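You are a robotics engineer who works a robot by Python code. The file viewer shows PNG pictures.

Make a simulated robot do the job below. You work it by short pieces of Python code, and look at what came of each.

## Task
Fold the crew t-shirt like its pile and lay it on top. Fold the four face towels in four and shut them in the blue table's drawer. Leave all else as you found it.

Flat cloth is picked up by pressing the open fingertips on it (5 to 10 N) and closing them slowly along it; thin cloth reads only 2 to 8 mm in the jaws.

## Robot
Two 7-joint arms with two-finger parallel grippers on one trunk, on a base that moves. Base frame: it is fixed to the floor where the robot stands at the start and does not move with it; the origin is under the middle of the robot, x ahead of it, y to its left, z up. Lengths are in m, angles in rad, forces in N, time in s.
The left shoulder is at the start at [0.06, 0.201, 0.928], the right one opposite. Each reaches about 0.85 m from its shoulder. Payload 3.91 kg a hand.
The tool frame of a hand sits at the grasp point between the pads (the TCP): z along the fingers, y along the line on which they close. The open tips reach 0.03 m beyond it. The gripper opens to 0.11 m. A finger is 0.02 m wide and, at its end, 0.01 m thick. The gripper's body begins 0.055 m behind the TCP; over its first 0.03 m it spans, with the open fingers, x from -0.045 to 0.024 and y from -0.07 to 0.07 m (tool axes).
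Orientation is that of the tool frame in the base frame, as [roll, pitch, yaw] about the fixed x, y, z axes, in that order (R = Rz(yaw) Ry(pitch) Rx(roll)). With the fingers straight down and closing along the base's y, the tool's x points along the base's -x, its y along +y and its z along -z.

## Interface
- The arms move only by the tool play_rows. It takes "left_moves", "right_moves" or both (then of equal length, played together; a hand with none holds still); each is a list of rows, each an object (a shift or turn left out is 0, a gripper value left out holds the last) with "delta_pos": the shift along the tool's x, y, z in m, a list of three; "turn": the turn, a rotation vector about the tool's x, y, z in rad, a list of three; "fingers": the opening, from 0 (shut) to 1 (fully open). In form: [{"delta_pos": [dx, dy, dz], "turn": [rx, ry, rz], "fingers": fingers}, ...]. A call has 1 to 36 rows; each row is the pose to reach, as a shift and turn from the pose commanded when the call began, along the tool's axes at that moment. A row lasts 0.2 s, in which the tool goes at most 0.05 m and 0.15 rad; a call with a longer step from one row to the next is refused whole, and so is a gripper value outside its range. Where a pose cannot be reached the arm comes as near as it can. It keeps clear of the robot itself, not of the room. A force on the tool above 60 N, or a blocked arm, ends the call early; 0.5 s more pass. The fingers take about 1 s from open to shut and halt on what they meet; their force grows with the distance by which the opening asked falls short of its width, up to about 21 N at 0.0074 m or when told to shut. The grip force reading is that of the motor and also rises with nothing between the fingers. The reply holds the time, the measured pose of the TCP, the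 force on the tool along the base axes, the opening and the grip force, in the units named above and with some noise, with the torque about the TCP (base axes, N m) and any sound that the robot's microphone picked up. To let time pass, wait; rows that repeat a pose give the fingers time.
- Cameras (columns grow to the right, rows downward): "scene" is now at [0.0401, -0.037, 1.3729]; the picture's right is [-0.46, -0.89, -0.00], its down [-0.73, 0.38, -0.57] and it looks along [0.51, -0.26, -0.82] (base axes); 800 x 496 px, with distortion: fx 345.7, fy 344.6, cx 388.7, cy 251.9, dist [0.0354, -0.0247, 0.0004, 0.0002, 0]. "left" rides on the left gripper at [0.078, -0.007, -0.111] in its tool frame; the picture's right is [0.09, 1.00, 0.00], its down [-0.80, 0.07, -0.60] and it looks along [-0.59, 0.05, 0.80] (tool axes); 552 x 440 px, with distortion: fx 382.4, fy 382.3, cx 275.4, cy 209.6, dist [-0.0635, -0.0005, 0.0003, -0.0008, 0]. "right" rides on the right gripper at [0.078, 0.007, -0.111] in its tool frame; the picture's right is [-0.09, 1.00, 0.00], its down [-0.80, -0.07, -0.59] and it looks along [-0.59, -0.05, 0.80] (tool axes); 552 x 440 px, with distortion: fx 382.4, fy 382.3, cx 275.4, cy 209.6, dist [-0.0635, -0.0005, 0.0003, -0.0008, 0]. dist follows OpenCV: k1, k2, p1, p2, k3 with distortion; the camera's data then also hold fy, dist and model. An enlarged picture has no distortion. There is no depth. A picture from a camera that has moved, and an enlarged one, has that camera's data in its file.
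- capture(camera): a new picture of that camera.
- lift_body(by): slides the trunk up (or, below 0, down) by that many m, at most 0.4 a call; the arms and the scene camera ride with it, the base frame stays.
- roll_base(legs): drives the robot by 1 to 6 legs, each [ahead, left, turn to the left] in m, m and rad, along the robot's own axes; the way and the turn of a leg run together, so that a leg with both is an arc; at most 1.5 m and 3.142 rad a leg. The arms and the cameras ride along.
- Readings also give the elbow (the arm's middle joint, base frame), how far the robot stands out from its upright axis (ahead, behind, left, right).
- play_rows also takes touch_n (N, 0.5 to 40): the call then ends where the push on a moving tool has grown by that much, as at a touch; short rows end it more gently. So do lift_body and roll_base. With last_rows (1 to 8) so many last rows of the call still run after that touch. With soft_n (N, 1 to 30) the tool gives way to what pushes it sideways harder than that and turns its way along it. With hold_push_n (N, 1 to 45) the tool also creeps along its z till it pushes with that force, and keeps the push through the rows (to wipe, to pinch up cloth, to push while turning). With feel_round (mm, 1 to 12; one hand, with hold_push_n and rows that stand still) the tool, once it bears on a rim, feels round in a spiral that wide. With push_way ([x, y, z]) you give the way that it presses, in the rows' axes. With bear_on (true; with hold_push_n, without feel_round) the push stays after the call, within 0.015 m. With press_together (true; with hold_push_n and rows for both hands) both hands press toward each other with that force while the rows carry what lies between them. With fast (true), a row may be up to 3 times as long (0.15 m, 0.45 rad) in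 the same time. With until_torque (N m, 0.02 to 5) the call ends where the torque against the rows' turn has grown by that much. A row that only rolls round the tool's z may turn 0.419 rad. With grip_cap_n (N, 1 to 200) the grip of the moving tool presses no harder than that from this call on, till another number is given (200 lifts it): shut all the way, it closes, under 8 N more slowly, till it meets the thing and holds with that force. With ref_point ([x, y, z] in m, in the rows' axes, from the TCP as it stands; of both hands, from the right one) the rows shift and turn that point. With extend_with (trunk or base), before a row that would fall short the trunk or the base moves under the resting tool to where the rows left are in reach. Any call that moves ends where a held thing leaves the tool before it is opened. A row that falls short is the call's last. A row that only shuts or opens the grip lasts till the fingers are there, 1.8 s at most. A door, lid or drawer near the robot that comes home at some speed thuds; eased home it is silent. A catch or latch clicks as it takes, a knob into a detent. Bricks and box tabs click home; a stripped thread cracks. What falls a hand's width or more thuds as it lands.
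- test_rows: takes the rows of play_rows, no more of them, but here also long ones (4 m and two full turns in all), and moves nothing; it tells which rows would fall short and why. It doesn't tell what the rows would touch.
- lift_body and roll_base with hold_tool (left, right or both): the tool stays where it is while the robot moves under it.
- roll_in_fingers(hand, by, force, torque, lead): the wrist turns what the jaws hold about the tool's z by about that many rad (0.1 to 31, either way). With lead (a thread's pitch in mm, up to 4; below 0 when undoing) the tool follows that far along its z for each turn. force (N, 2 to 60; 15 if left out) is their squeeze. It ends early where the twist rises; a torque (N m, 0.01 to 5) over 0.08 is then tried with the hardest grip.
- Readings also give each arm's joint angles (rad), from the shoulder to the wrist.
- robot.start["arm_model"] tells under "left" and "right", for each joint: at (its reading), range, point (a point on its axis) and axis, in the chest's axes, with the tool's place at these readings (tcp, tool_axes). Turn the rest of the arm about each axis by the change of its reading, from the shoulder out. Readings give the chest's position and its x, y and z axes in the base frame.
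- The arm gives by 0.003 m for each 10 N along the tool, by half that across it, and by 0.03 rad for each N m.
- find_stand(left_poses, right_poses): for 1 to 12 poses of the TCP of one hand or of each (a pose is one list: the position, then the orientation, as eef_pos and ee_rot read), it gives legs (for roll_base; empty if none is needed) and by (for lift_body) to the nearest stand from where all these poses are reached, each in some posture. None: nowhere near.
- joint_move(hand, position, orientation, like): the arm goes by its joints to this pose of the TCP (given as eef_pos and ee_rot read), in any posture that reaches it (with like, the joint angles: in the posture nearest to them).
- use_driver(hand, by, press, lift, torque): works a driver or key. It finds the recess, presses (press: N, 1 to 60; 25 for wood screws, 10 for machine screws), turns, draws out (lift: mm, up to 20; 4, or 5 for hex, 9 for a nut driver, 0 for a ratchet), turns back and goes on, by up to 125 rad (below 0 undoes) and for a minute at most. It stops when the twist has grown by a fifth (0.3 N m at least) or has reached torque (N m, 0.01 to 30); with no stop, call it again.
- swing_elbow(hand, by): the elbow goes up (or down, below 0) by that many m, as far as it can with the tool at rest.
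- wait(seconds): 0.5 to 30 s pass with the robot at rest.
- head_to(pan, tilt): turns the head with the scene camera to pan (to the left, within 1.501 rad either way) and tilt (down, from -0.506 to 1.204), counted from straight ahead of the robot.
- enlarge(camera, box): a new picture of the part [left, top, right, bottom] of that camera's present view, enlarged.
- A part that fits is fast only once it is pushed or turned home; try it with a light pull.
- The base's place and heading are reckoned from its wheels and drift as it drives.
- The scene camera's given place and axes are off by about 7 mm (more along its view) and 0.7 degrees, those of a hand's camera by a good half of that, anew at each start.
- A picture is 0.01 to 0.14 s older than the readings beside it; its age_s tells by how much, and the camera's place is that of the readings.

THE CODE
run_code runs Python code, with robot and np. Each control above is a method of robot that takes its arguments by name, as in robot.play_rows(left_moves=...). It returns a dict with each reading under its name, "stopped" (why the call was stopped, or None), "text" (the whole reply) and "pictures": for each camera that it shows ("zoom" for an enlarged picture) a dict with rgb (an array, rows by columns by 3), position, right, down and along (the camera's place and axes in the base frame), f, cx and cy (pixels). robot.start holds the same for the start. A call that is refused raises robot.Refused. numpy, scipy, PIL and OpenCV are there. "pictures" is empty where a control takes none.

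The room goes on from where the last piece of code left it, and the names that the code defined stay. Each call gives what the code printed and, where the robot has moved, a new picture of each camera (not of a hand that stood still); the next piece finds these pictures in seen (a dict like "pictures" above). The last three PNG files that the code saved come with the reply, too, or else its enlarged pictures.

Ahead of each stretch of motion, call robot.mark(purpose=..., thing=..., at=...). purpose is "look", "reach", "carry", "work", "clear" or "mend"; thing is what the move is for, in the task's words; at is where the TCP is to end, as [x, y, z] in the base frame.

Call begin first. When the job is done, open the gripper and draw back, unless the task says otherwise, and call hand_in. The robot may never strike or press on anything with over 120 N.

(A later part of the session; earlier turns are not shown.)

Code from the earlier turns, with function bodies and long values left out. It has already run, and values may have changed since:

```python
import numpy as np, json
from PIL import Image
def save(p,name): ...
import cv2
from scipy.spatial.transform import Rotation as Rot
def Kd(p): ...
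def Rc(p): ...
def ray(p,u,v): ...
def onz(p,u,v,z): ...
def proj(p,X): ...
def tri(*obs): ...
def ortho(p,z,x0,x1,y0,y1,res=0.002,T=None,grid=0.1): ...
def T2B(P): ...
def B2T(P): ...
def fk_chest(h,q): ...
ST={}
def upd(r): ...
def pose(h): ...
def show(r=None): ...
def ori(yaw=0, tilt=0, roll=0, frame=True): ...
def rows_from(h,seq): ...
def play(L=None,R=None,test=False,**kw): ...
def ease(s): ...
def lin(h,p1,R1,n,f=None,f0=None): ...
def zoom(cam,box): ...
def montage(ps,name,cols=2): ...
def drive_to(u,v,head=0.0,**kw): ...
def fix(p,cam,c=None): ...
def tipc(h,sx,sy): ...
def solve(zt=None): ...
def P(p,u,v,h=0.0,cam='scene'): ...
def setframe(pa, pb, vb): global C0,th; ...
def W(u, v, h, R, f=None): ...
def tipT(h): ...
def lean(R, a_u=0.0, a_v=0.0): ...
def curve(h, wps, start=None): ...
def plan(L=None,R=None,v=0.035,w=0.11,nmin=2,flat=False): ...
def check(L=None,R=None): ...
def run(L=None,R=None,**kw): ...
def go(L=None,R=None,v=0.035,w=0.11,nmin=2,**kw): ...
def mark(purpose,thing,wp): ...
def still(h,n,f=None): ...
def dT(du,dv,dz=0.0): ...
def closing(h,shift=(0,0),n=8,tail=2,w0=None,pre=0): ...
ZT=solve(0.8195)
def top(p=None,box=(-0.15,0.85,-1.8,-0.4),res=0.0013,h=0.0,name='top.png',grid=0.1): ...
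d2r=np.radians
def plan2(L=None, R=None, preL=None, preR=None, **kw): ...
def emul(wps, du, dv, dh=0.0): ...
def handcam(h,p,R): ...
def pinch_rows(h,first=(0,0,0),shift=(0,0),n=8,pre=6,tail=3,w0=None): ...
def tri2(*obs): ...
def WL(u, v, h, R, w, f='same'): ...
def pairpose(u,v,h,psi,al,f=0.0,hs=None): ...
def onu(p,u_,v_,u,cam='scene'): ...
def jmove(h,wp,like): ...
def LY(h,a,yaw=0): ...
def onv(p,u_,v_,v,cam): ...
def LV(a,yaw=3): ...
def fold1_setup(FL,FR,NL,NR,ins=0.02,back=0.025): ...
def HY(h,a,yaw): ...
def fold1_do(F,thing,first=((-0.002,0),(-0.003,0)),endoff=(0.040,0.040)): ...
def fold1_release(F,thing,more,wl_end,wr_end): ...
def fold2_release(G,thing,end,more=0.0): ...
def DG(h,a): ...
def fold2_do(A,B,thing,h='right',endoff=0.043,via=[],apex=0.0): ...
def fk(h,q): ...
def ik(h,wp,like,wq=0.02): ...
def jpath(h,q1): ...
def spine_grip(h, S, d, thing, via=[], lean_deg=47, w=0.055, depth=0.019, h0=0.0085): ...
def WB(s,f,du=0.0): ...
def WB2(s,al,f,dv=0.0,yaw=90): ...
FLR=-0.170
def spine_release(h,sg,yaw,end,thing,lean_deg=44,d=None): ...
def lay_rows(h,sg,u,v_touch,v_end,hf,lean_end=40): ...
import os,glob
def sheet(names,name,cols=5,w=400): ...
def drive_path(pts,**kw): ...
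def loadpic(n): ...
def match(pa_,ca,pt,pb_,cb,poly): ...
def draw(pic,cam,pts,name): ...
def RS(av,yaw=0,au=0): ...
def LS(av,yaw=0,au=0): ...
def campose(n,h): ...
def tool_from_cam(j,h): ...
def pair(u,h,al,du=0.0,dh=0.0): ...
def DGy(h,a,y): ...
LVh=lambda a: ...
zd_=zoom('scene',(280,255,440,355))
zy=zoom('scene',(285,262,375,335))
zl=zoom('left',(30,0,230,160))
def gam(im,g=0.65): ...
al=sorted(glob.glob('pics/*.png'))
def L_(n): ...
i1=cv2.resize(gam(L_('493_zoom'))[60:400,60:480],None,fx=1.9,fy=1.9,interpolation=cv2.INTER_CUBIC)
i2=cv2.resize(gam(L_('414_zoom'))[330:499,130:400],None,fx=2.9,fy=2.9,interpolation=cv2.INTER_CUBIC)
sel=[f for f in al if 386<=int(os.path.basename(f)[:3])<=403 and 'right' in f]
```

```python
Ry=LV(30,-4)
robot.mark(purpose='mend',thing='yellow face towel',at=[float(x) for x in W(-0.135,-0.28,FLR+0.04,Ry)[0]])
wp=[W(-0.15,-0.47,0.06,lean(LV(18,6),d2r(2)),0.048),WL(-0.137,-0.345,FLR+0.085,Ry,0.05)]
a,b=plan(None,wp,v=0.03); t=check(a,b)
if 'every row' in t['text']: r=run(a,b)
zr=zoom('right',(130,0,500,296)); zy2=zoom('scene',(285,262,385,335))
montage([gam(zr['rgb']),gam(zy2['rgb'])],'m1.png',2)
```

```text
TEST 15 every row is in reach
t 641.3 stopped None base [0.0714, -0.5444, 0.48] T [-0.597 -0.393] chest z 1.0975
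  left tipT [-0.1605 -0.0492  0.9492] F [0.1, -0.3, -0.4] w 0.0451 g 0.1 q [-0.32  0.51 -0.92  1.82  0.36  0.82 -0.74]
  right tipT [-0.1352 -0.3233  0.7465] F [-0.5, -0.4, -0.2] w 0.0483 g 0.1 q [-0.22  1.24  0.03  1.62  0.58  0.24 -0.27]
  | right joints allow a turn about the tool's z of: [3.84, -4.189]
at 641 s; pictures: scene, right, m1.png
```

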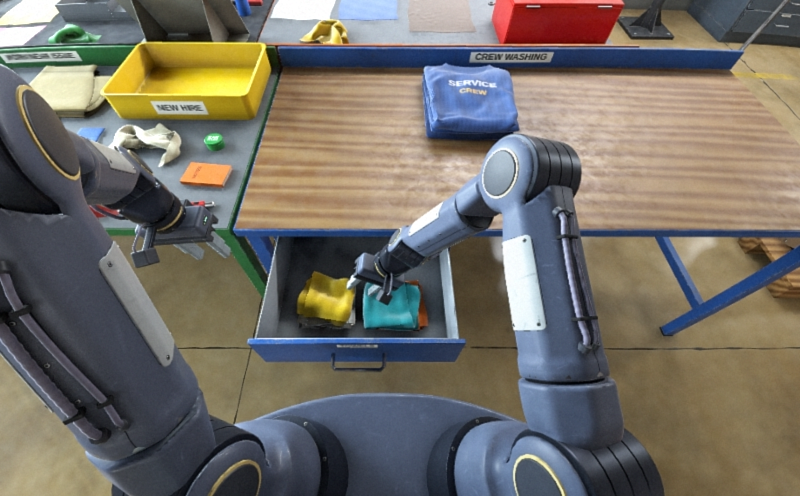

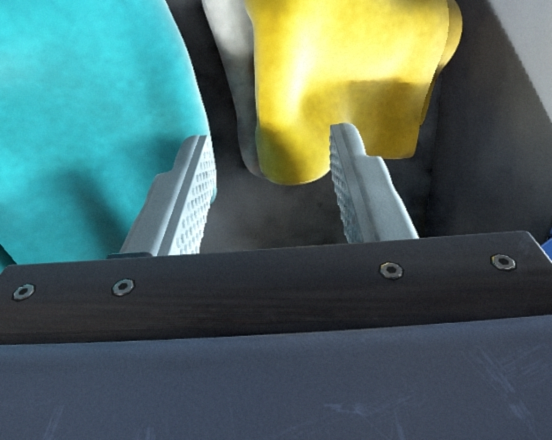

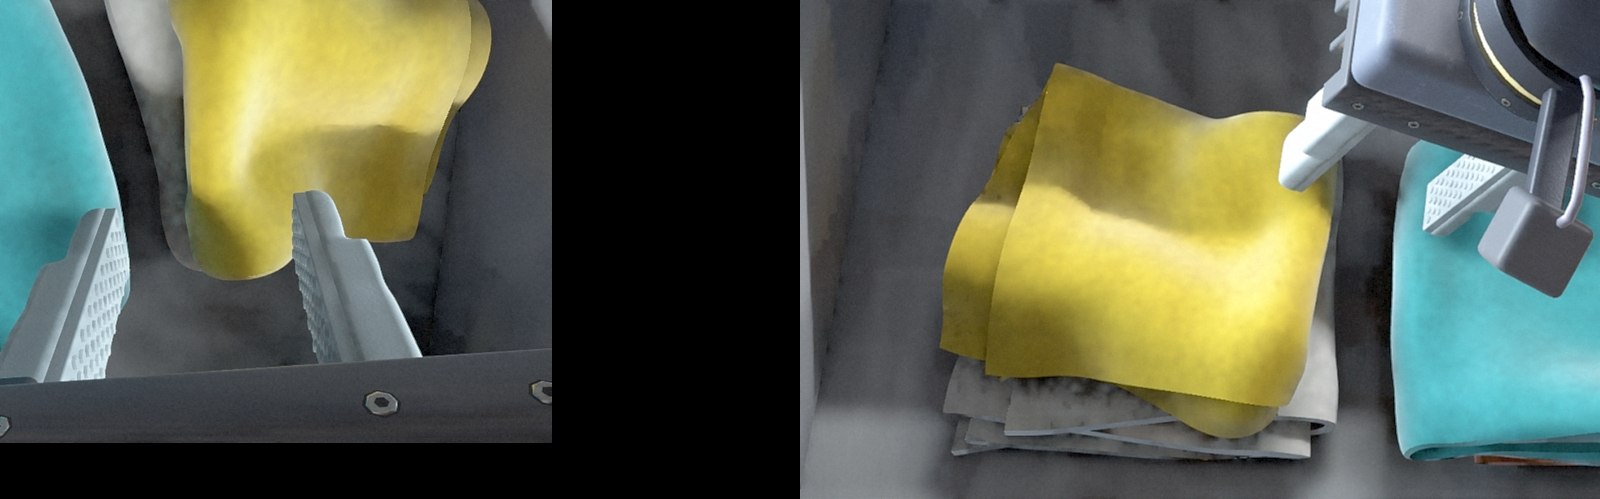

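```python
print('far-left corner',tri2((zy,'scene',291,63),(zr,'right',413,240))[0]-[0,0,FLR])
def sect(pic,cam,poly,u0,hs):
    out=[]
    for hh in hs:
        pts=np.array([P(pic,*x,h=FLR+hh,cam=cam) for x in poly]); o=np.argsort(pts[:,0]); out.append(round(float(np.interp(u0,pts[o,0],pts[o,1])),4))
    return out
hs=[0.01,0.02,0.03,0.04,0.05,0.06]
for u0 in(-0.12,-0.14):
    print(u0,hs)
    print(' yel scene',sect(zy,'scene',[(568,150),(562,205),(552,270),(540,340),(528,385)],u0,hs))
    print(' yel right',sect(zr,'right',[(175,5),(184,40),(184,100),(187,160),(187,220),(193,262)],u0,hs))
    print(' wht scene',sect(zy,'scene',[(576,165),(570,250),(567,330),(570,400)],u0,hs))
    print(' wht right',sect(zr,'right',[(106,5),(125,60),(145,130),(160,200),(172,250)],u0,hs))
    print(' teal scene',sect(zy,'scene',[(640,155),(628,230),(623,320),(628,410)],u0,hs))
    print(' teal right',sect(zr,'right',[(52,5),(80,60),(105,140),(120,210)],u0,hs))
```

```text
far-left corner [-0.0565 -0.1914  0.0544]
-0.12 [0.01, 0.02, 0.03, 0.04, 0.05, 0.06]
 yel scene [-0.2979, -0.2995, -0.301, -0.3025, -0.304, -0.3054]
 yel right [-0.287, -0.2922, -0.2975, -0.3028, -0.3081, -0.3134]
 wht scene [-0.3041, -0.3052, -0.3063, -0.3074, -0.3085, -0.3097]
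 wht right [-0.3035, -0.3072, -0.3109, -0.3146, -0.3182, -0.3218]
 teal scene [-0.3272, -0.328, -0.3289, -0.3301, -0.3314, -0.3327]
 teal right [-0.322, -0.3251, -0.3281, -0.331, -0.3337, -0.3364]
-0.14 [0.01, 0.02, 0.03, 0.04, 0.05, 0.06]
 yel scene [-0.2961, -0.2977, -0.2993, -0.3009, -0.3024, -0.3039]
 yel right [-0.284, -0.2891, -0.2941, -0.2992, -0.3042, -0.3093]
 wht scene [-0.3046, -0.3055, -0.3065, -0.3075, -0.3084, -0.3095]
 wht right [-0.3034, -0.3069, -0.3106, -0.3143, -0.318, -0.3217]
 teal scene [-0.327, -0.3279, -0.3287, -0.3295, -0.3304, -0.3312]
 teal right [-0.3208, -0.3238, -0.3268, -0.3299, -0.3329, -0.336]
at 641 s; pictures: none, as the robot has not moved
```

```python
Ry=LV(42,-4); w_=0.05; uy=-0.133
rows=plan(None,[WL(uy,-0.325,FLR+0.068,LV(39,-4),w_),WL(uy,-0.309,FLR+0.045,Ry,w_)],v=0.014)[1]
rows+=[WL(uy,x,FLR+hh,Ry,w_) for x,hh in((-0.303,0.038),(-0.296,0.0365),(-0.289,0.0365),(-0.285,0.0365))]
ws=[w_,w_,w_-0.006,w_-0.012,w_-0.018,w_-0.024,w_-0.03,0.015,0.015,0.015,0.015]
fs=[w_-0.006,w_-0.012,w_-0.018,w_-0.024,w_-0.03,0.013,0,0,0,0,0]
close=[WL(uy,-0.283+0.0004*i,FLR+0.0365,Ry,x,f) for i,(x,f) in enumerate(zip(ws,fs))]
t=check(None,rows+close)
if 'every row' in t['text']:
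    r=run(None,rows); r=run(None,close)
```

```text
TEST 20 every row is in reach
t 643.4 stopped None base [0.0714, -0.5444, 0.48] T [-0.597 -0.393] chest z 1.0975
  left tipT [-0.1605 -0.0492  0.9492] F [0.0, -0.2, -0.2] w 0.0451 g 0.0 q [-0.32  0.51 -0.92  1.82  0.36  0.82 -0.74]
  right tipT [-0.1319 -0.2673  0.7029] F [-0.3, -0.2, -0.1] w 0.0483 g 0.1 q [ 0.01  1.49  0.3   1.47  0.53  0.16 -0.47]
  | right joints allow a turn about the tool's z of: [4.014, -4.014]
t 646.0 stopped None base [0.0714, -0.5444, 0.48] T [-0.597 -0.393] chest z 1.0975
  left tipT [-0.1605 -0.0492  0.9492] F [0.0, -0.2, -0.3] w 0.0451 g 0.0 q [-0.32  0.51 -0.92  1.82  0.36  0.82 -0.74]
  right tipT [-0.1323 -0.2735  0.6905] F [-0.3, 0.1, 0.2] w 0.0097 g 20.8 q [ 0.04  1.52  0.31  1.46  0.52  0.15 -0.49]
  | right joints allow a turn about the tool's z of: [4.014, -4.014]
at 646 s; pictures: scene, right
```

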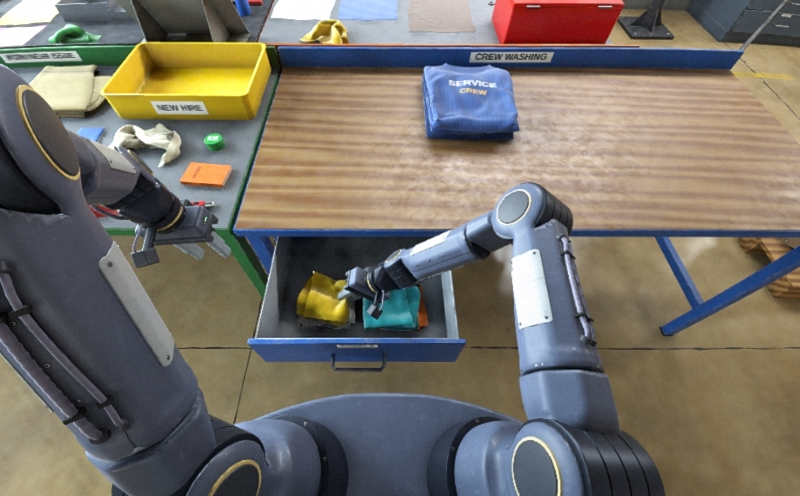

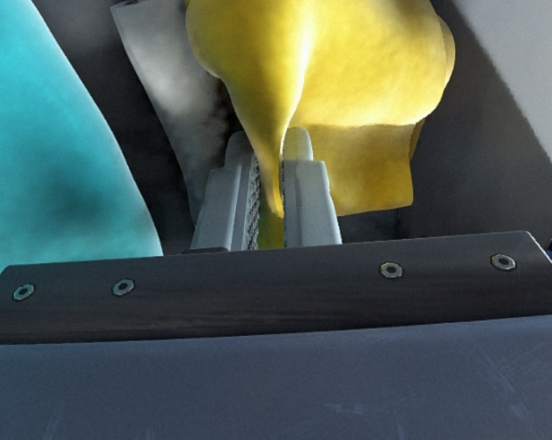

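```python
wp=[W(-0.134,-0.262,FLR+0.09,lean(LV(35,-3),d2r(-2)),0),W(-0.138,-0.225,FLR+0.15,lean(LV(16,-2),d2r(-2)),0),W(-0.142,-0.195,FLR+0.205,LV(-6,0),0)]
a,b=plan(None,wp,v=0.018,w=0.085); t=check(a,b)
if 'every row' in t['text']: r=run(a,b+[b[-1]]*2)
zy2=zoom('scene',(270,230,400,335)); pl_=robot.capture(camera='left')['pictures']['left']
montage([gam(zy2['rgb']),gam(pl_['rgb'])],'m1.png',2)
```

```text
TEST 13 every row is in reach
t 649.1 stopped None base [0.0714, -0.5444, 0.48] T [-0.597 -0.393] chest z 1.0975
  left tipT [-0.1605 -0.0489  0.9491] F [0.0, -0.2, -0.1] w 0.0451 g 0.0 q [-0.33  0.51 -0.92  1.82  0.36  0.82 -0.74]
  right tipT [-0.1419 -0.1942  0.8538] F [-0.5, -0.1, -0.9] w 0.0092 g 21.0 q [-1.06  1.48 -0.62  0.94  0.36  1.16  0.65]
  | right joints allow a turn about the tool's z of: [2.618, -4.189]
at 650 s; pictures: scene, right, m1.png
```

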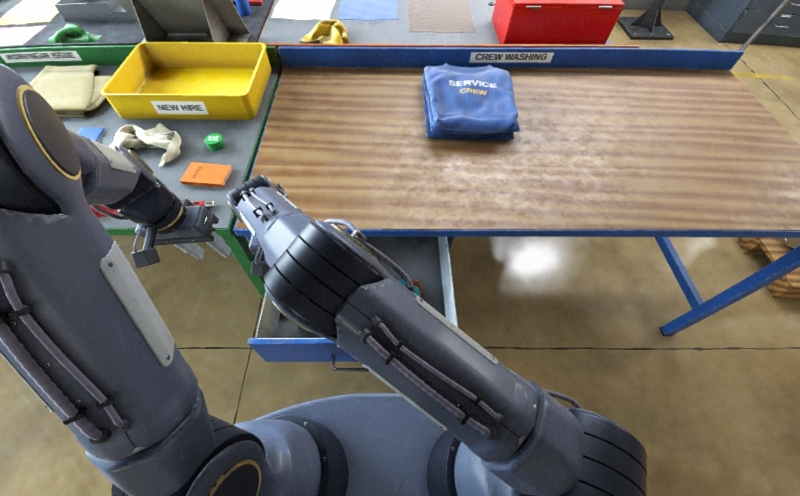

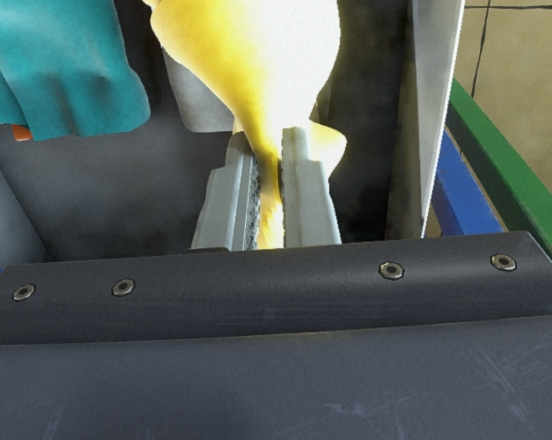

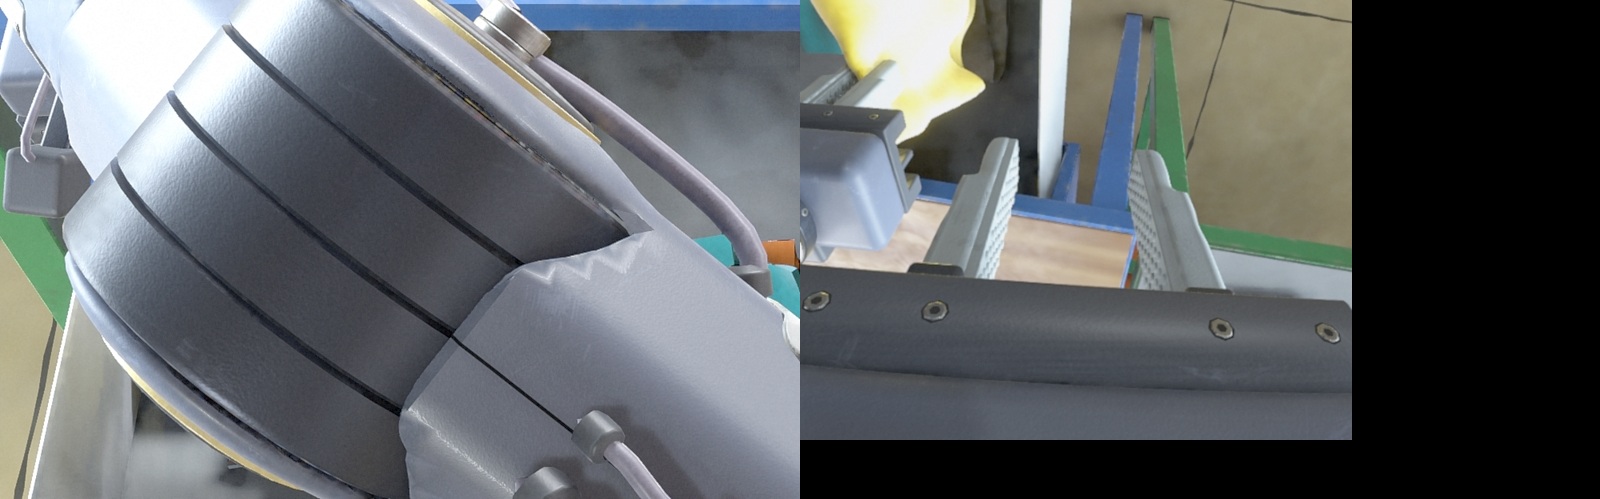

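```python
zr=zoom('right',(120,0,380,208)); zl=zoom('left',(0,0,220,176))
montage([zr,zl],'m1.png',2)
print(np.round(P(zr,75,20,h=FLR+0.09,cam='right'),3),np.round(P(zr,75,20,h=FLR+0.12,cam='right'),3))
```

```text
[-0.184 -0.277  0.739] [-0.188 -0.264  0.769]
at 651 s; pictures: m1.png
```

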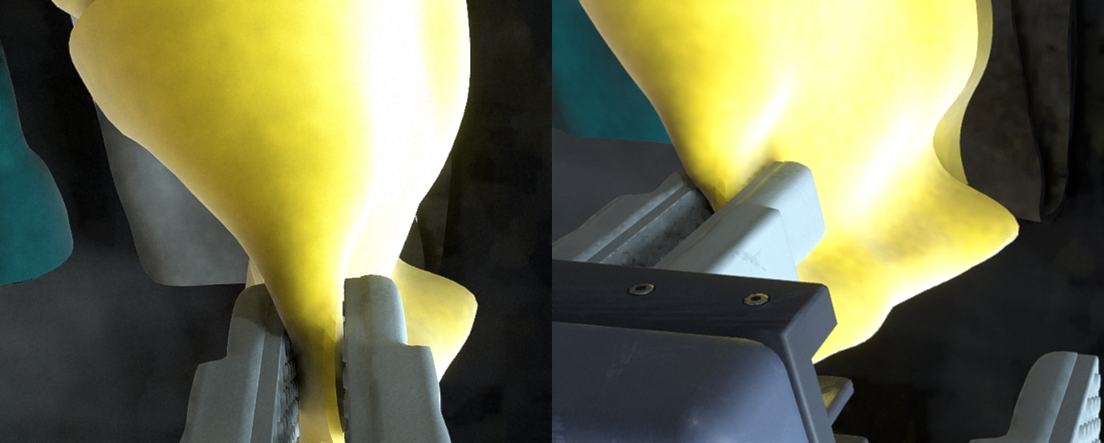

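```python
q0=np.array(ST['right_joint angles']); sc0=robot.capture(camera='scene')['pictures']['scene']
for yaw_,al_ in[(-30,20),(-40,25),(-40,35),(-25,35)]:
    R_=Rot.from_euler('z',d2r(0))*lean(ori(d2r(yaw_)),0,d2r(al_))
    wp_=W(-0.145,-0.185,FLR+0.20,R_); q,e=ik('right',wp_,q0); pts=fk('right',q)[2]
    print(yaw_,al_,np.round(q,2),round(e,4),'elbow px',np.round(proj(sc0,pts[[3,5]])).tolist())
    R_=LV(al_,yaw_)
    wp_=W(-0.145,-0.185,FLR+0.20,R_); q,e=ik('right',wp_,q0); pts=fk('right',q)[2]
    print('   LV',np.round(q,2),round(e,4),'elbow px',np.round(proj(sc0,pts[[3,5]])).tolist())
print(np.round(proj(sc0,T2B([[-0.2,-0.22,ZT+FLR+0.07],[-0.08,-0.17,ZT+FLR+0.07]]))))
```

```text
-30 20 [-0.94  1.28 -0.47  1.32  0.74  0.71  0.71] 0.0003 elbow px [[376.0, 220.0], [315.0, 203.0]]
   LV [-1.05  1.27 -0.51  1.43  0.71  0.51  0.76] 0.0004 elbow px [[357.0, 241.0], [306.0, 221.0]]
-40 25 [-0.89  1.25 -0.44  1.38  0.85  0.66  0.74] 0.0004 elbow px [[390.0, 209.0], [327.0, 206.0]]
   LV [-1.08  1.24 -0.49  1.53  0.79  0.33  0.85] 0.0005 elbow px [[357.0, 243.0], [309.0, 235.0]]
-40 35 [-0.72  1.2  -0.25  1.47  1.    0.54  0.45] 0.0007 elbow px [[435.0, 181.0], [347.0, 213.0]]
   LV [-1.35  1.44 -0.88  1.67  1.91  0.58  0.07] 0.0014 elbow px [[278.0, 353.0], [326.0, 253.0]]
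-25 35 [-0.65  1.19 -0.14  1.47  0.84  0.48  0.28] 0.0008 elbow px [[452.0, 173.0], [347.0, 213.0]]
   LV [-1.14  1.32 -0.7   1.63  1.75  0.57 -0.24] 0.0015 elbow px [[330.0, 269.0], [338.0, 238.0]]
[[319. 311.]
 [306. 270.]]
at 651 s; pictures: none, as the robot has not moved
```

```python
def RY(al,yaw): return lean(ori(d2r(yaw)),0,d2r(al))
a,b=plan(None,[W(-0.147,-0.183,FLR+0.198,RY(27,-35),0)],v=0.018,w=0.08); t=check(a,b)
if 'every row' in t['text']: r=run(a,b+[b[-1]]*2)
zy2=zoom('scene',(270,240,390,335)); pl_=robot.capture(camera='left')['pictures']['left']
montage([zy2['rgb'],pl_['rgb']],'m1.png',2)
```

```text
TEST 12 every row is in reach
t 653.8 stopped None base [0.0714, -0.5444, 0.48] T [-0.597 -0.393] chest z 1.0983
  left tipT [-0.1605 -0.0488  0.9491] F [0.2, -0.4, -0.2] w 0.0451 g 0.0 q [-0.32  0.51 -0.92  1.82  0.36  0.82 -0.74]
  right tipT [-0.1475 -0.1833  0.8472] F [-0.6, 0.0, -0.7] w 0.0092 g 20.9 q [-0.86  1.24 -0.37  1.4   0.83  0.61  0.64]
  | right joints allow a turn about the tool's z of: [2.618, -4.887]
at 654 s; pictures: scene, right, m1.png
```

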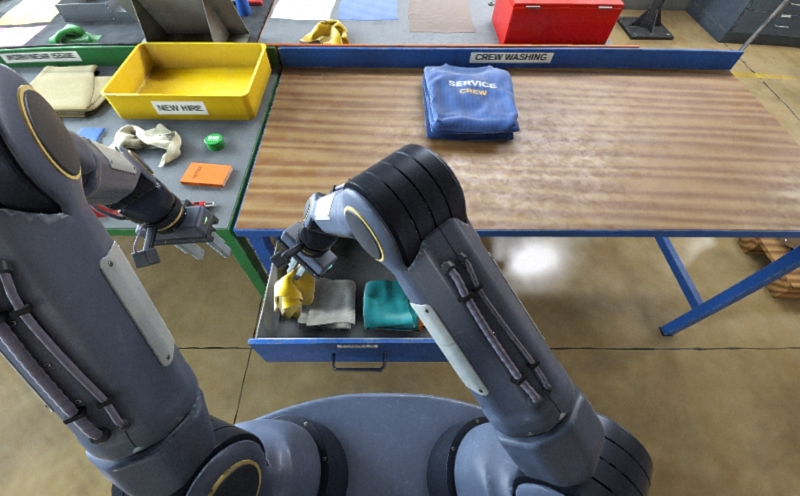

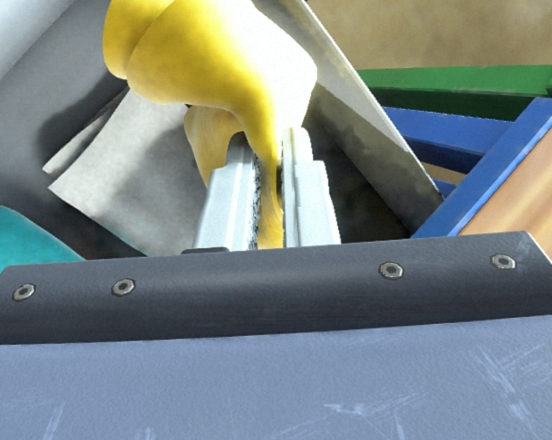

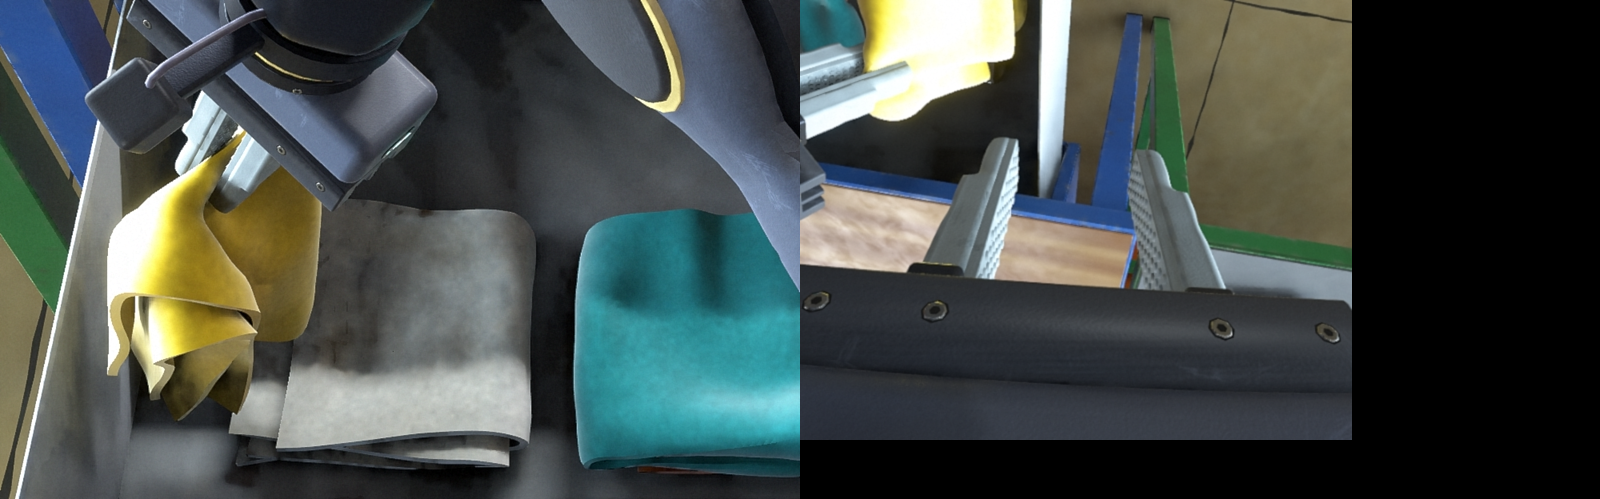

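```python
uy=-0.143
w1=[W(uy,v_,FLR+hh,RY(al,yw_),0) for v_,hh,al,yw_ in((-0.176,0.172,30,-28),(-0.185,0.155,33,-26),(-0.222,0.140,38,-22),(-0.258,0.116,42,-12),(-0.282,0.082,42,-3),(-0.288,0.047,38,0))]
a,b=plan(None,w1,v=0.013,w=0.07); t=check(a,b)
if 'every row' in t['text']: r=run(a,b)
zy2=zoom('scene',(280,255,400,340)); Image.fromarray(gam(zy2['rgb'])).save('z.png')
```

```text
TEST 18 every row is in reach
t 658.5 stopped None base [0.0714, -0.5444, 0.48] T [-0.597 -0.393] chest z 1.0979
  left tipT [-0.1605 -0.049   0.9492] F [0.2, -0.3, -0.1] w 0.0451 g 0.0 q [-0.32  0.51 -0.92  1.82  0.36  0.82 -0.74]
  right tipT [-0.1426 -0.2873  0.6957] F [-0.2, 0.0, 0.6] w 0.009 g 21.2 q [-0.08  1.45  0.16  1.48  0.73  0.24 -0.62]
  | right joints allow a turn about the tool's z of: [4.014, -3.84]
at 659 s; pictures: scene, right, z.png
```

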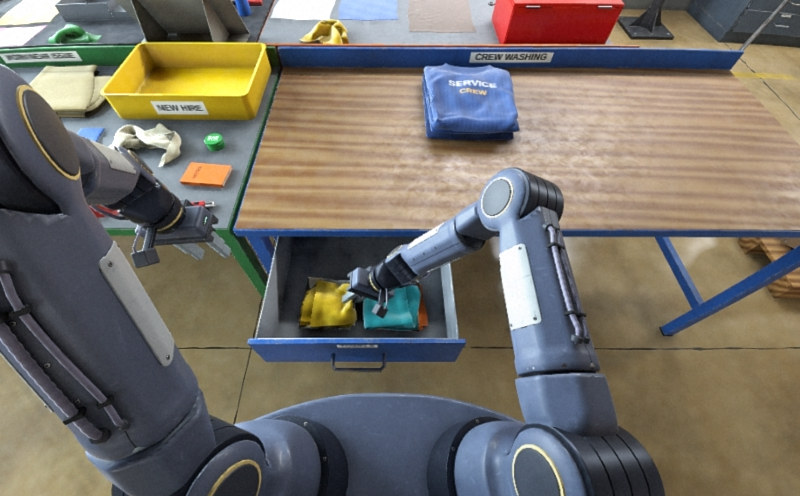

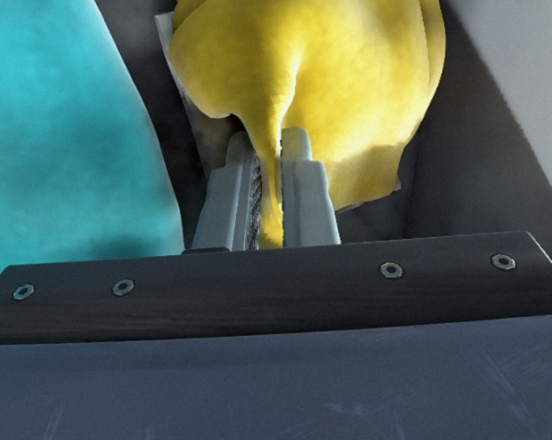

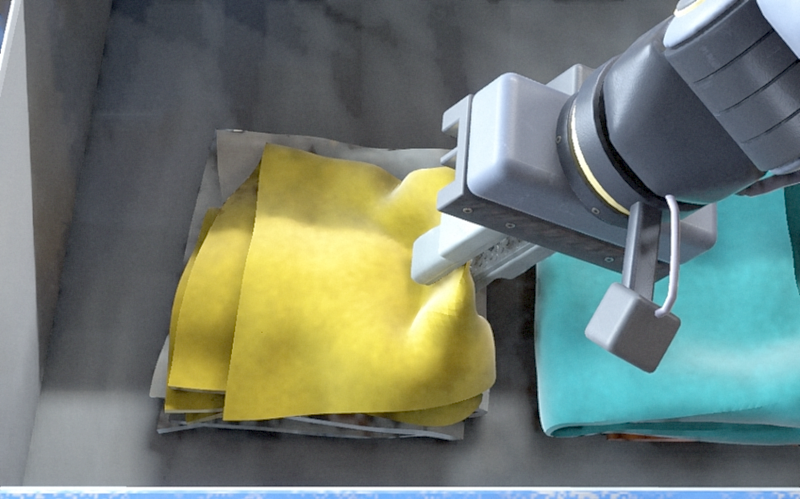

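```python
zr=zoom('right',(270,30,470,230)); zl=zoom('left',(30,0,230,160)); zy3=zoom('scene',(292,270,352,332))
montage([gam(zr['rgb']),gam(zl['rgb']),gam(zy3['rgb'])],'m1.png',3)
```

```text
at 659 s; pictures: none, as the robot has not moved
```

View /workdir/runs/start0/m1.png

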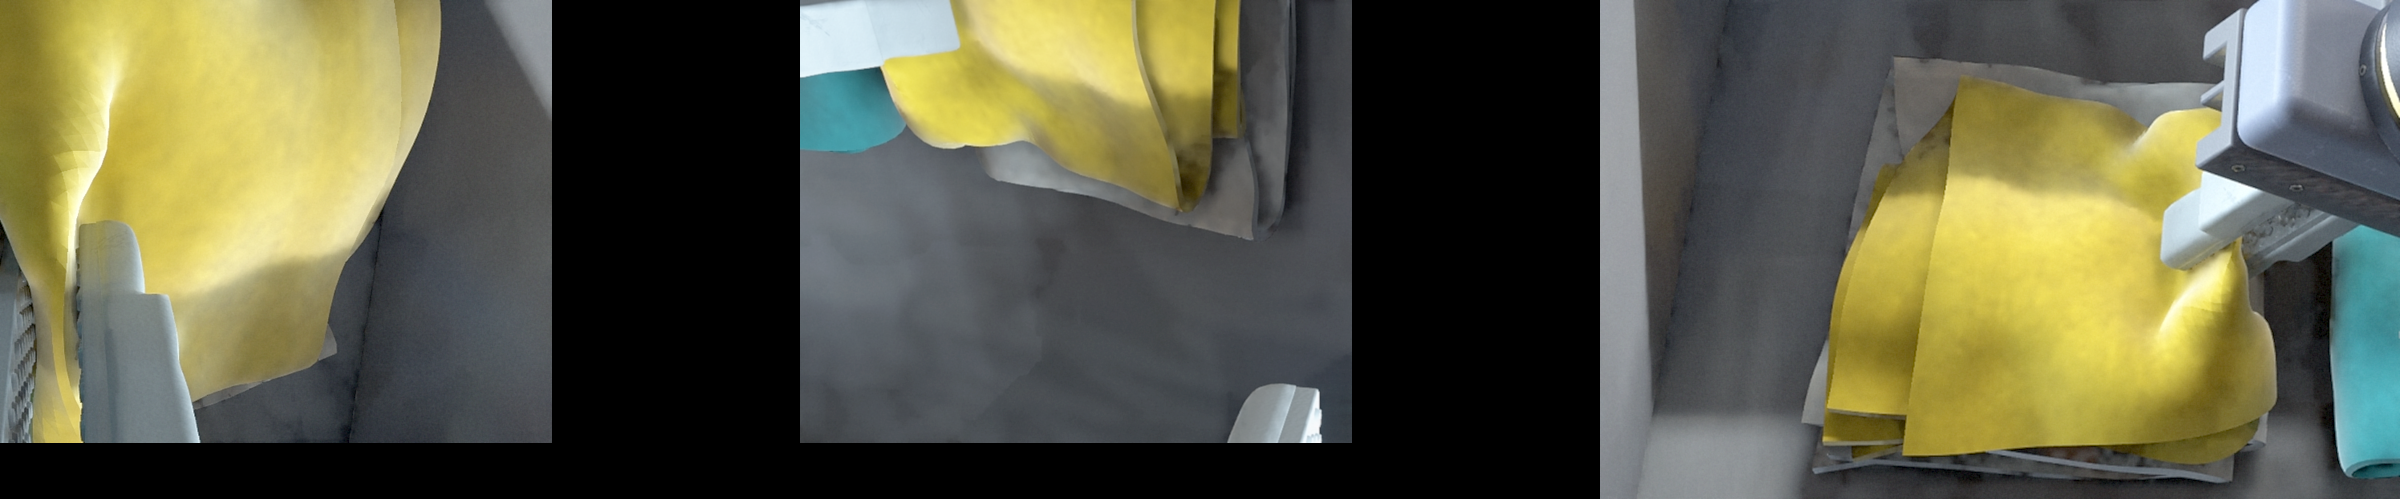

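```python
t0=tipT('right'); Rs=RY(38,0)
pre=[W(t0[0],t0[1]+0.002*i,t0[2]+0.0025*i,Rs,0.009+0.007*i) for i in(1,2,3,4)]
wp=[W(t0[0],t0[1]-0.014,t0[2]+0.028,Rs,0.037),W(t0[0],t0[1]-0.035,t0[2]+0.085,RY(33,3),0.04),W(-0.15,-0.42,0.06,lean(LV(18,20),d2r(8)),0.036)]
a,b=plan2(None,wp,None,pre,v=0.026); mark('clear','yellow face towel',wp[-1]); t=check(a,b)
if 'every row' in t['text']: r=run(a,b)
zd_=zoom('scene',(280,255,440,355)); zl=zoom('left',(30,0,230,160)); montage([gam(zd_['rgb']),gam(zl['rgb'])],'m2.png',2)
```

```text
TEST 14 every row is in reach
t 661.9 stopped None base [0.0714, -0.5444, 0.48] T [-0.597 -0.393] chest z 1.0975
  left tipT [-0.1603 -0.0492  0.9492] F [0.1, -0.4, -0.1] w 0.0451 g 0.1 q [-0.32  0.51 -0.92  1.82  0.36  0.82 -0.74]
  right tipT [-0.1511 -0.4202  0.8794] F [-0.7, 0.1, -0.4] w 0.037 g 0.0 q [-0.56  0.82 -0.37  1.84  0.4   0.54 -0.44]
  | right joints allow a turn about the tool's z of: [4.014, -3.84]
at 662 s; pictures: scene, right, m2.png
```

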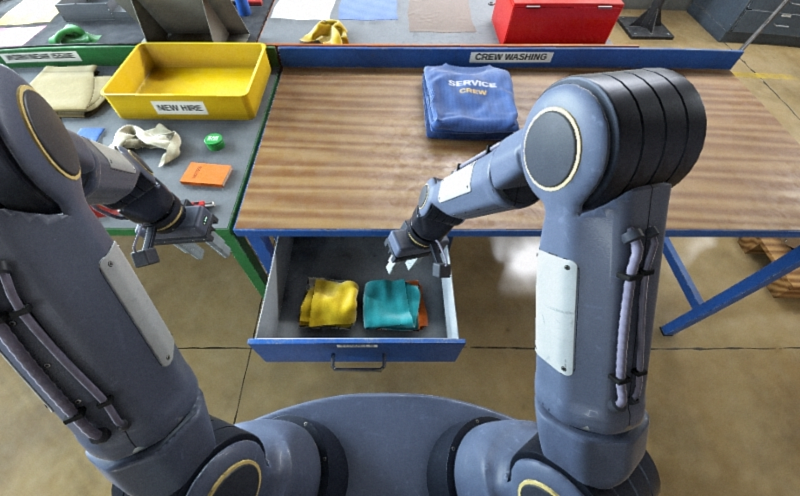

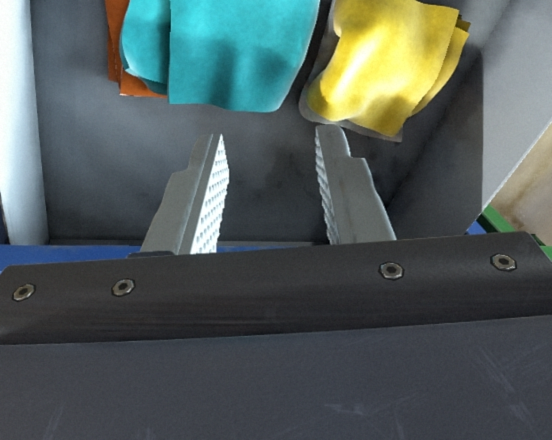

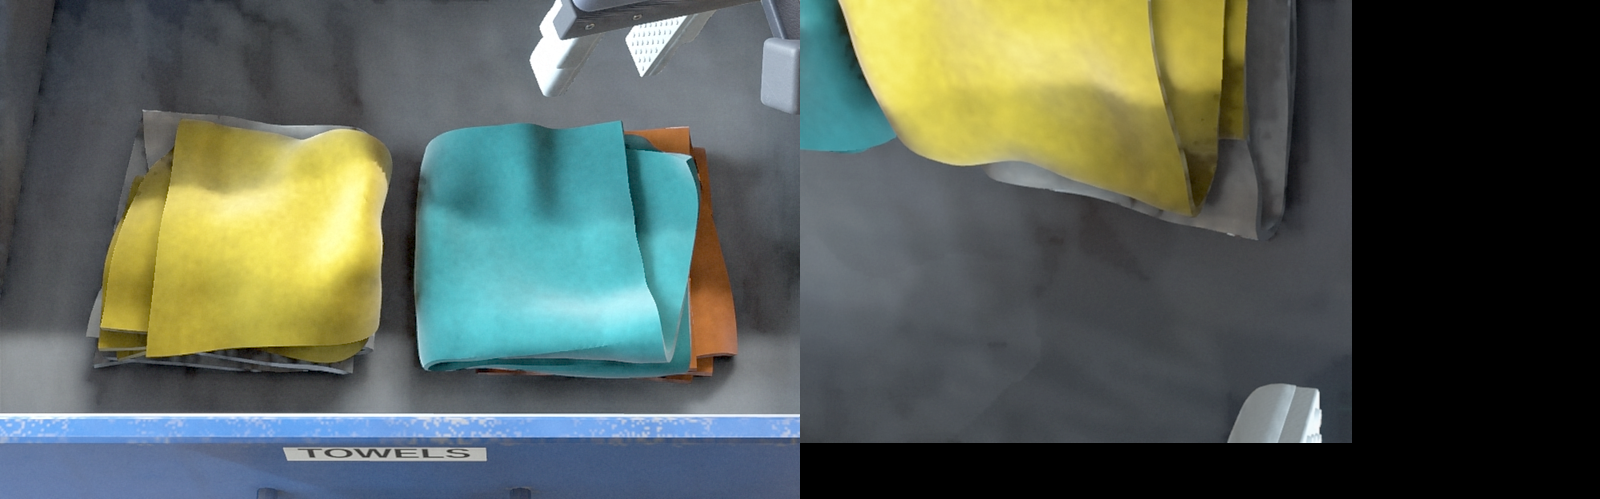

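```python
zr=zoom('right',(290,0,490,160)); Image.fromarray(gam(zr['rgb'])).save('a.png')
poly=[(179,121),(172,160),(163,200),(156,245),(151,300),(146,356)]
for pt in[(350,5),(355,60),(365,110),(383,160),(392,213)]: 
    X,e=match(zl,'left',pt,zd_,'scene',poly); print('top ply',np.round(X-[0,0,FLR],3),e)
poly=[(112,176),(107,220),(103,270),(99,320),(100,348)]
for pt in[(446,5),(445,70),(443,135)]:
    X,e=match(zl,'left',pt,zd_,'scene',poly); print('3rd ply',np.round(X-[0,0,FLR],3),e)
pr=seen['right']
print('teal',tri2((zd_,'scene',621,121),(pr,'right',170,103))[0]-[0,0,FLR],'white',tri2((zd_,'scene',143,110),(pr,'right',402,141))[0]-[0,0,FLR],'yellow near',tri2((zd_,'scene',146,356),(pr,'right',460,9))[0]-[0,0,FLR])
```

```text
top ply [-0.156 -0.197  0.06 ] [0.0001, 0.0001]
top ply [-0.138 -0.197  0.06 ] [0.0001, 0.0001]
top ply [-0.12  -0.197  0.057] [0.0, 0.0]
top ply [-0.099 -0.196  0.048] [0.0001, 0.0001]
top ply [-0.076 -0.196  0.044] [0.0001, 0.0001]
3rd ply [-0.156 -0.167  0.046] [0.0001, 0.0001]
3rd ply [-0.136 -0.167  0.052] [0.0001, 0.0001]
3rd ply [-0.116 -0.168  0.057] [0.0008, 0.0008]
teal [-0.0812 -0.44    0.0537] white [-0.066  -0.1736  0.0353] yellow near [-0.2123 -0.1954  0.0419]
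at 662 s; pictures: a.png
```

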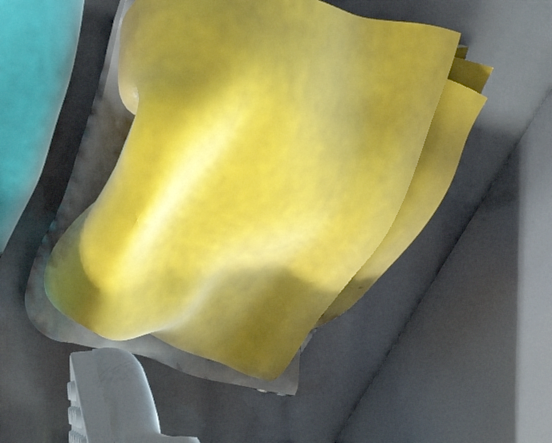

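```python
robot.mark(purpose='reach',thing="blue table's drawer",at=[float(x) for x in W(-0.295,-0.335,-0.082,ori(0,d2r(50)))[0]])
r=drive_to(-0.79,-0.24); show(r)
pN=robot.capture(camera='scene')['pictures']['scene']
zc_=zoom('scene',(310,200,530,337)); Image.fromarray(zc_['rgb']).save('z.png')
```

```text
legs [[-0.193  0.153  0.001]]
t 663.8 stopped None base [-0.1661, -0.5049, 0.479] T [-0.789 -0.248] chest z 1.0975
  left tipT [-0.3515  0.103   0.9487] F [0.2, 0.0, -0.2] w 0.0451 g 0.0 q [-0.32  0.51 -0.92  1.82  0.36  0.83 -0.74]
  right tipT [-0.3409 -0.2674  0.8787] F [-0.3, 0.0, 0.1] w 0.037 g 0.1 q [-0.55  0.82 -0.37  1.84  0.4   0.54 -0.44]
at 664 s; pictures: scene, right, left, z.png
```

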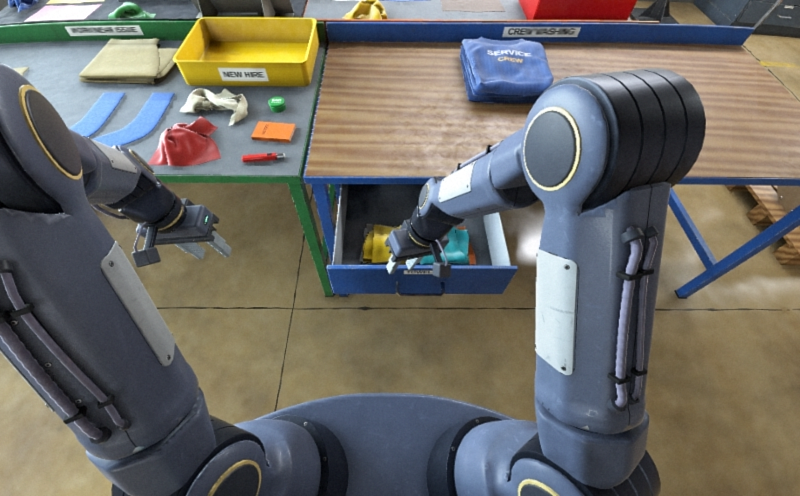

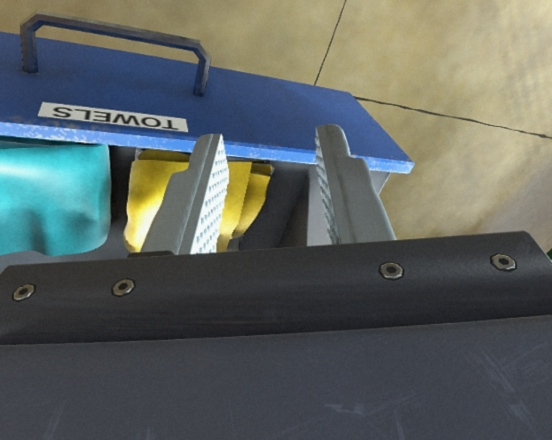

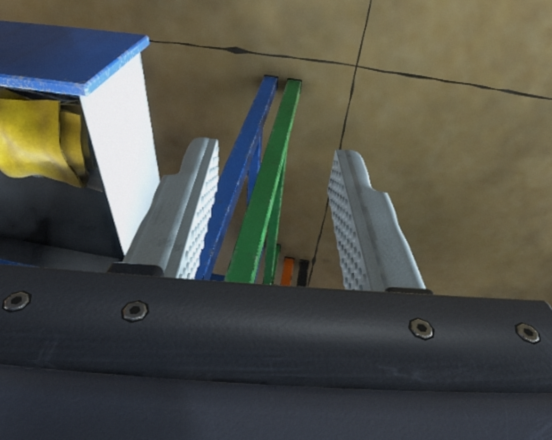

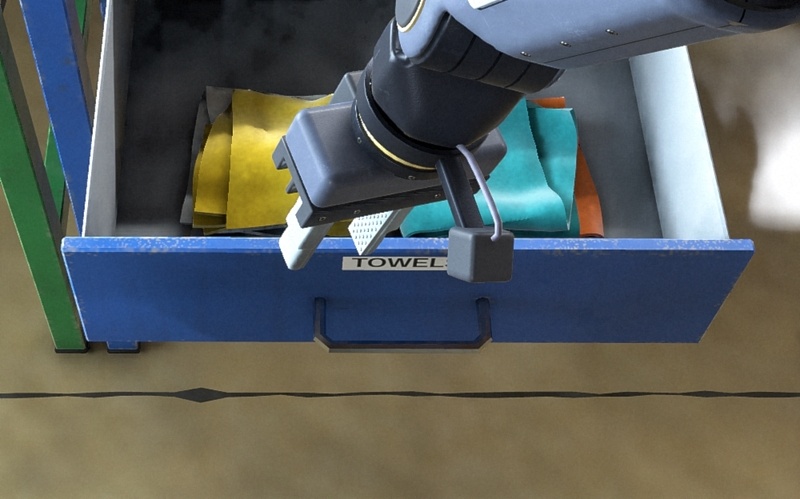

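```python
pr=seen['right']
print('top-left outer',tri2((zc_,'scene',61,251),(pr,'right',415,163)),'bottom-left',tri2((zc_,'scene',85,341),(pr,'right',349,92)))
print('top outer L/R',P(zc_,61,251,h=-0.035),P(zc_,754,253,h=-0.035),'handle',P(zc_,404,349,h=-0.110))
print('table edge',P(pN,302,177),P(pN,520,178),P(pN,780,179))
for tl_ in(40,50):
    Rp=ori(0,d2r(tl_))
    wp=[W(-0.345,-0.30,0.0,lean(LV(8,8),d2r(tl_*0.6)),0.015),W(-0.315,-0.328,-0.072,Rp,0.006)]
    a,b=plan(None,wp,v=0.025); a,b=plan2(None,[W(0.012,-0.328,-0.072,Rp,0.006)],None,b,v=0.022); t=check(a,b)
    q=np.array(ST['right_joint angles'])
    for x in b[::4]: q,e=ik('right',x,q); print(np.round(q,2),round(e,3))
```

```text
top-left outer (array([-0.2874, -0.0878, -0.0371]), [0.0003, 0.0003]) bottom-left (array([-0.2853, -0.0853, -0.1805]), [0.0009, 0.0009])
top outer L/R [-0.28830624 -0.08821291  0.7840783 ] [-0.2877401  -0.56492983  0.7840783 ] handle [-0.32491563 -0.32836575  0.7090783 ]
table edge [-0.00304354  0.00584303  0.8190783 ] [-0.00468193 -0.61703698  0.8190783 ] [-0.00394082 -1.35944134  0.8190783 ]
TEST 25 every row is in reach
[-0.55  0.82 -0.37  1.88  0.41  0.46 -0.44] 0.0
[-0.52  0.95 -0.27  2.13  0.44 -0.29 -0.28] 0.0
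[-0.44  1.28 -0.24  2.07  0.43 -0.8  -0.09] 0.0
[-0.41  1.27 -0.3   1.83  0.44 -0.57 -0.17] 0.0
[-0.4   1.35 -0.4   1.5   0.5  -0.29 -0.22] 0.0
[-0.18  1.43 -0.16  1.08  1.46 -0.25 -1.46] 0.003
[-0.01  1.63  0.27  0.57  1.83 -0.47 -2.3 ] 0.001
TEST 26 every row is in reach
[-0.55  0.81 -0.37  1.89  0.41  0.45 -0.44] 0.0
[-0.5   0.92 -0.25  2.17  0.39 -0.35 -0.28] 0.0
[-0.44  1.34 -0.22  2.12  0.39 -1.04 -0.04] 0.0
[-0.4   1.36 -0.26  1.94  0.38 -0.93 -0.08] 0.0
[-0.36  1.37 -0.31  1.65  0.39 -0.66 -0.16] 0.0
[-0.33  1.46 -0.39  1.28  0.46 -0.38 -0.23] 0.0
[-0.33  1.66 -0.68  0.81  0.61 -0.03 -0.13] 0.001
at 664 s; pictures: scene
```

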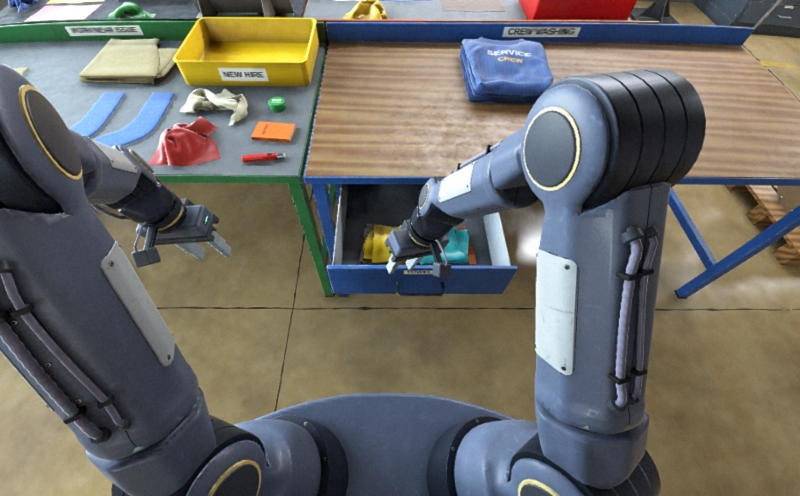

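```python
Rp=ori(0,d2r(56))
wp=[W(-0.335,-0.30,-0.005,lean(LV(8,8),d2r(34)),0.02),W(-0.303,-0.328,-0.072,Rp,0.012)]
a,b=plan(None,wp,v=0.025,w=0.115); t=check(a,b)
_,b2=plan2(None,[W(-0.285,-0.328,-0.072,Rp,0.012)],None,b,v=0.006,flat=True); _,b2=plan2(None,[W(-0.012,-0.328,-0.072,Rp,0.012)],None,b2,v=0.017); t2=check(None,b2)
if 'every row' in t['text'] and 'every row' in t2['text']:
    r=run(None,b)
    mark('work',"blue table's drawer",W(0.005,-0.328,-0.072,Rp))
    r=run(None,b2[len(b):])
zc_=zoom('scene',(300,150,520,260))
```

```text
TEST 10 every row is in reach
TEST 32 every row is in reach
t 666.2 stopped None base [-0.1664, -0.5049, 0.479] T [-0.789 -0.248] chest z 1.0968
  left tipT [-0.3532  0.1038  0.9488] F [0.2, -0.3, -0.3] w 0.0451 g 0.1 q [-0.33  0.51 -0.92  1.82  0.36  0.82 -0.74]
  right tipT [-0.3043 -0.3275  0.7475] F [-0.7, 1.7, -0.1] w 0.013 g 0.1 q [-0.3   1.43 -0.12  2.06  0.38 -1.28 -0.14]
  | right joints allow a turn about the tool's z of: [4.712, -2.793]
t 671.0 stopped None base [-0.1664, -0.5048, 0.479] T [-0.789 -0.247] chest z 1.0972
  left tipT [-0.3531  0.1036  0.9492] F [0.4, -0.2, -0.4] w 0.0451 g 0.1 q [-0.32  0.51 -0.92  1.82  0.36  0.82 -0.74]
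  right tipT [-0.0162 -0.3271  0.7464] F [-10.1, -4.1, 1.4] w 0.0132 g 0.8 q [-0.22  1.57 -0.31  0.98  0.56 -0.35 -0.44]
  | right joints allow a turn about the tool's z of: [5.061, -5.061]
at 671 s; pictures: scene, right, 661_zoom.png
```

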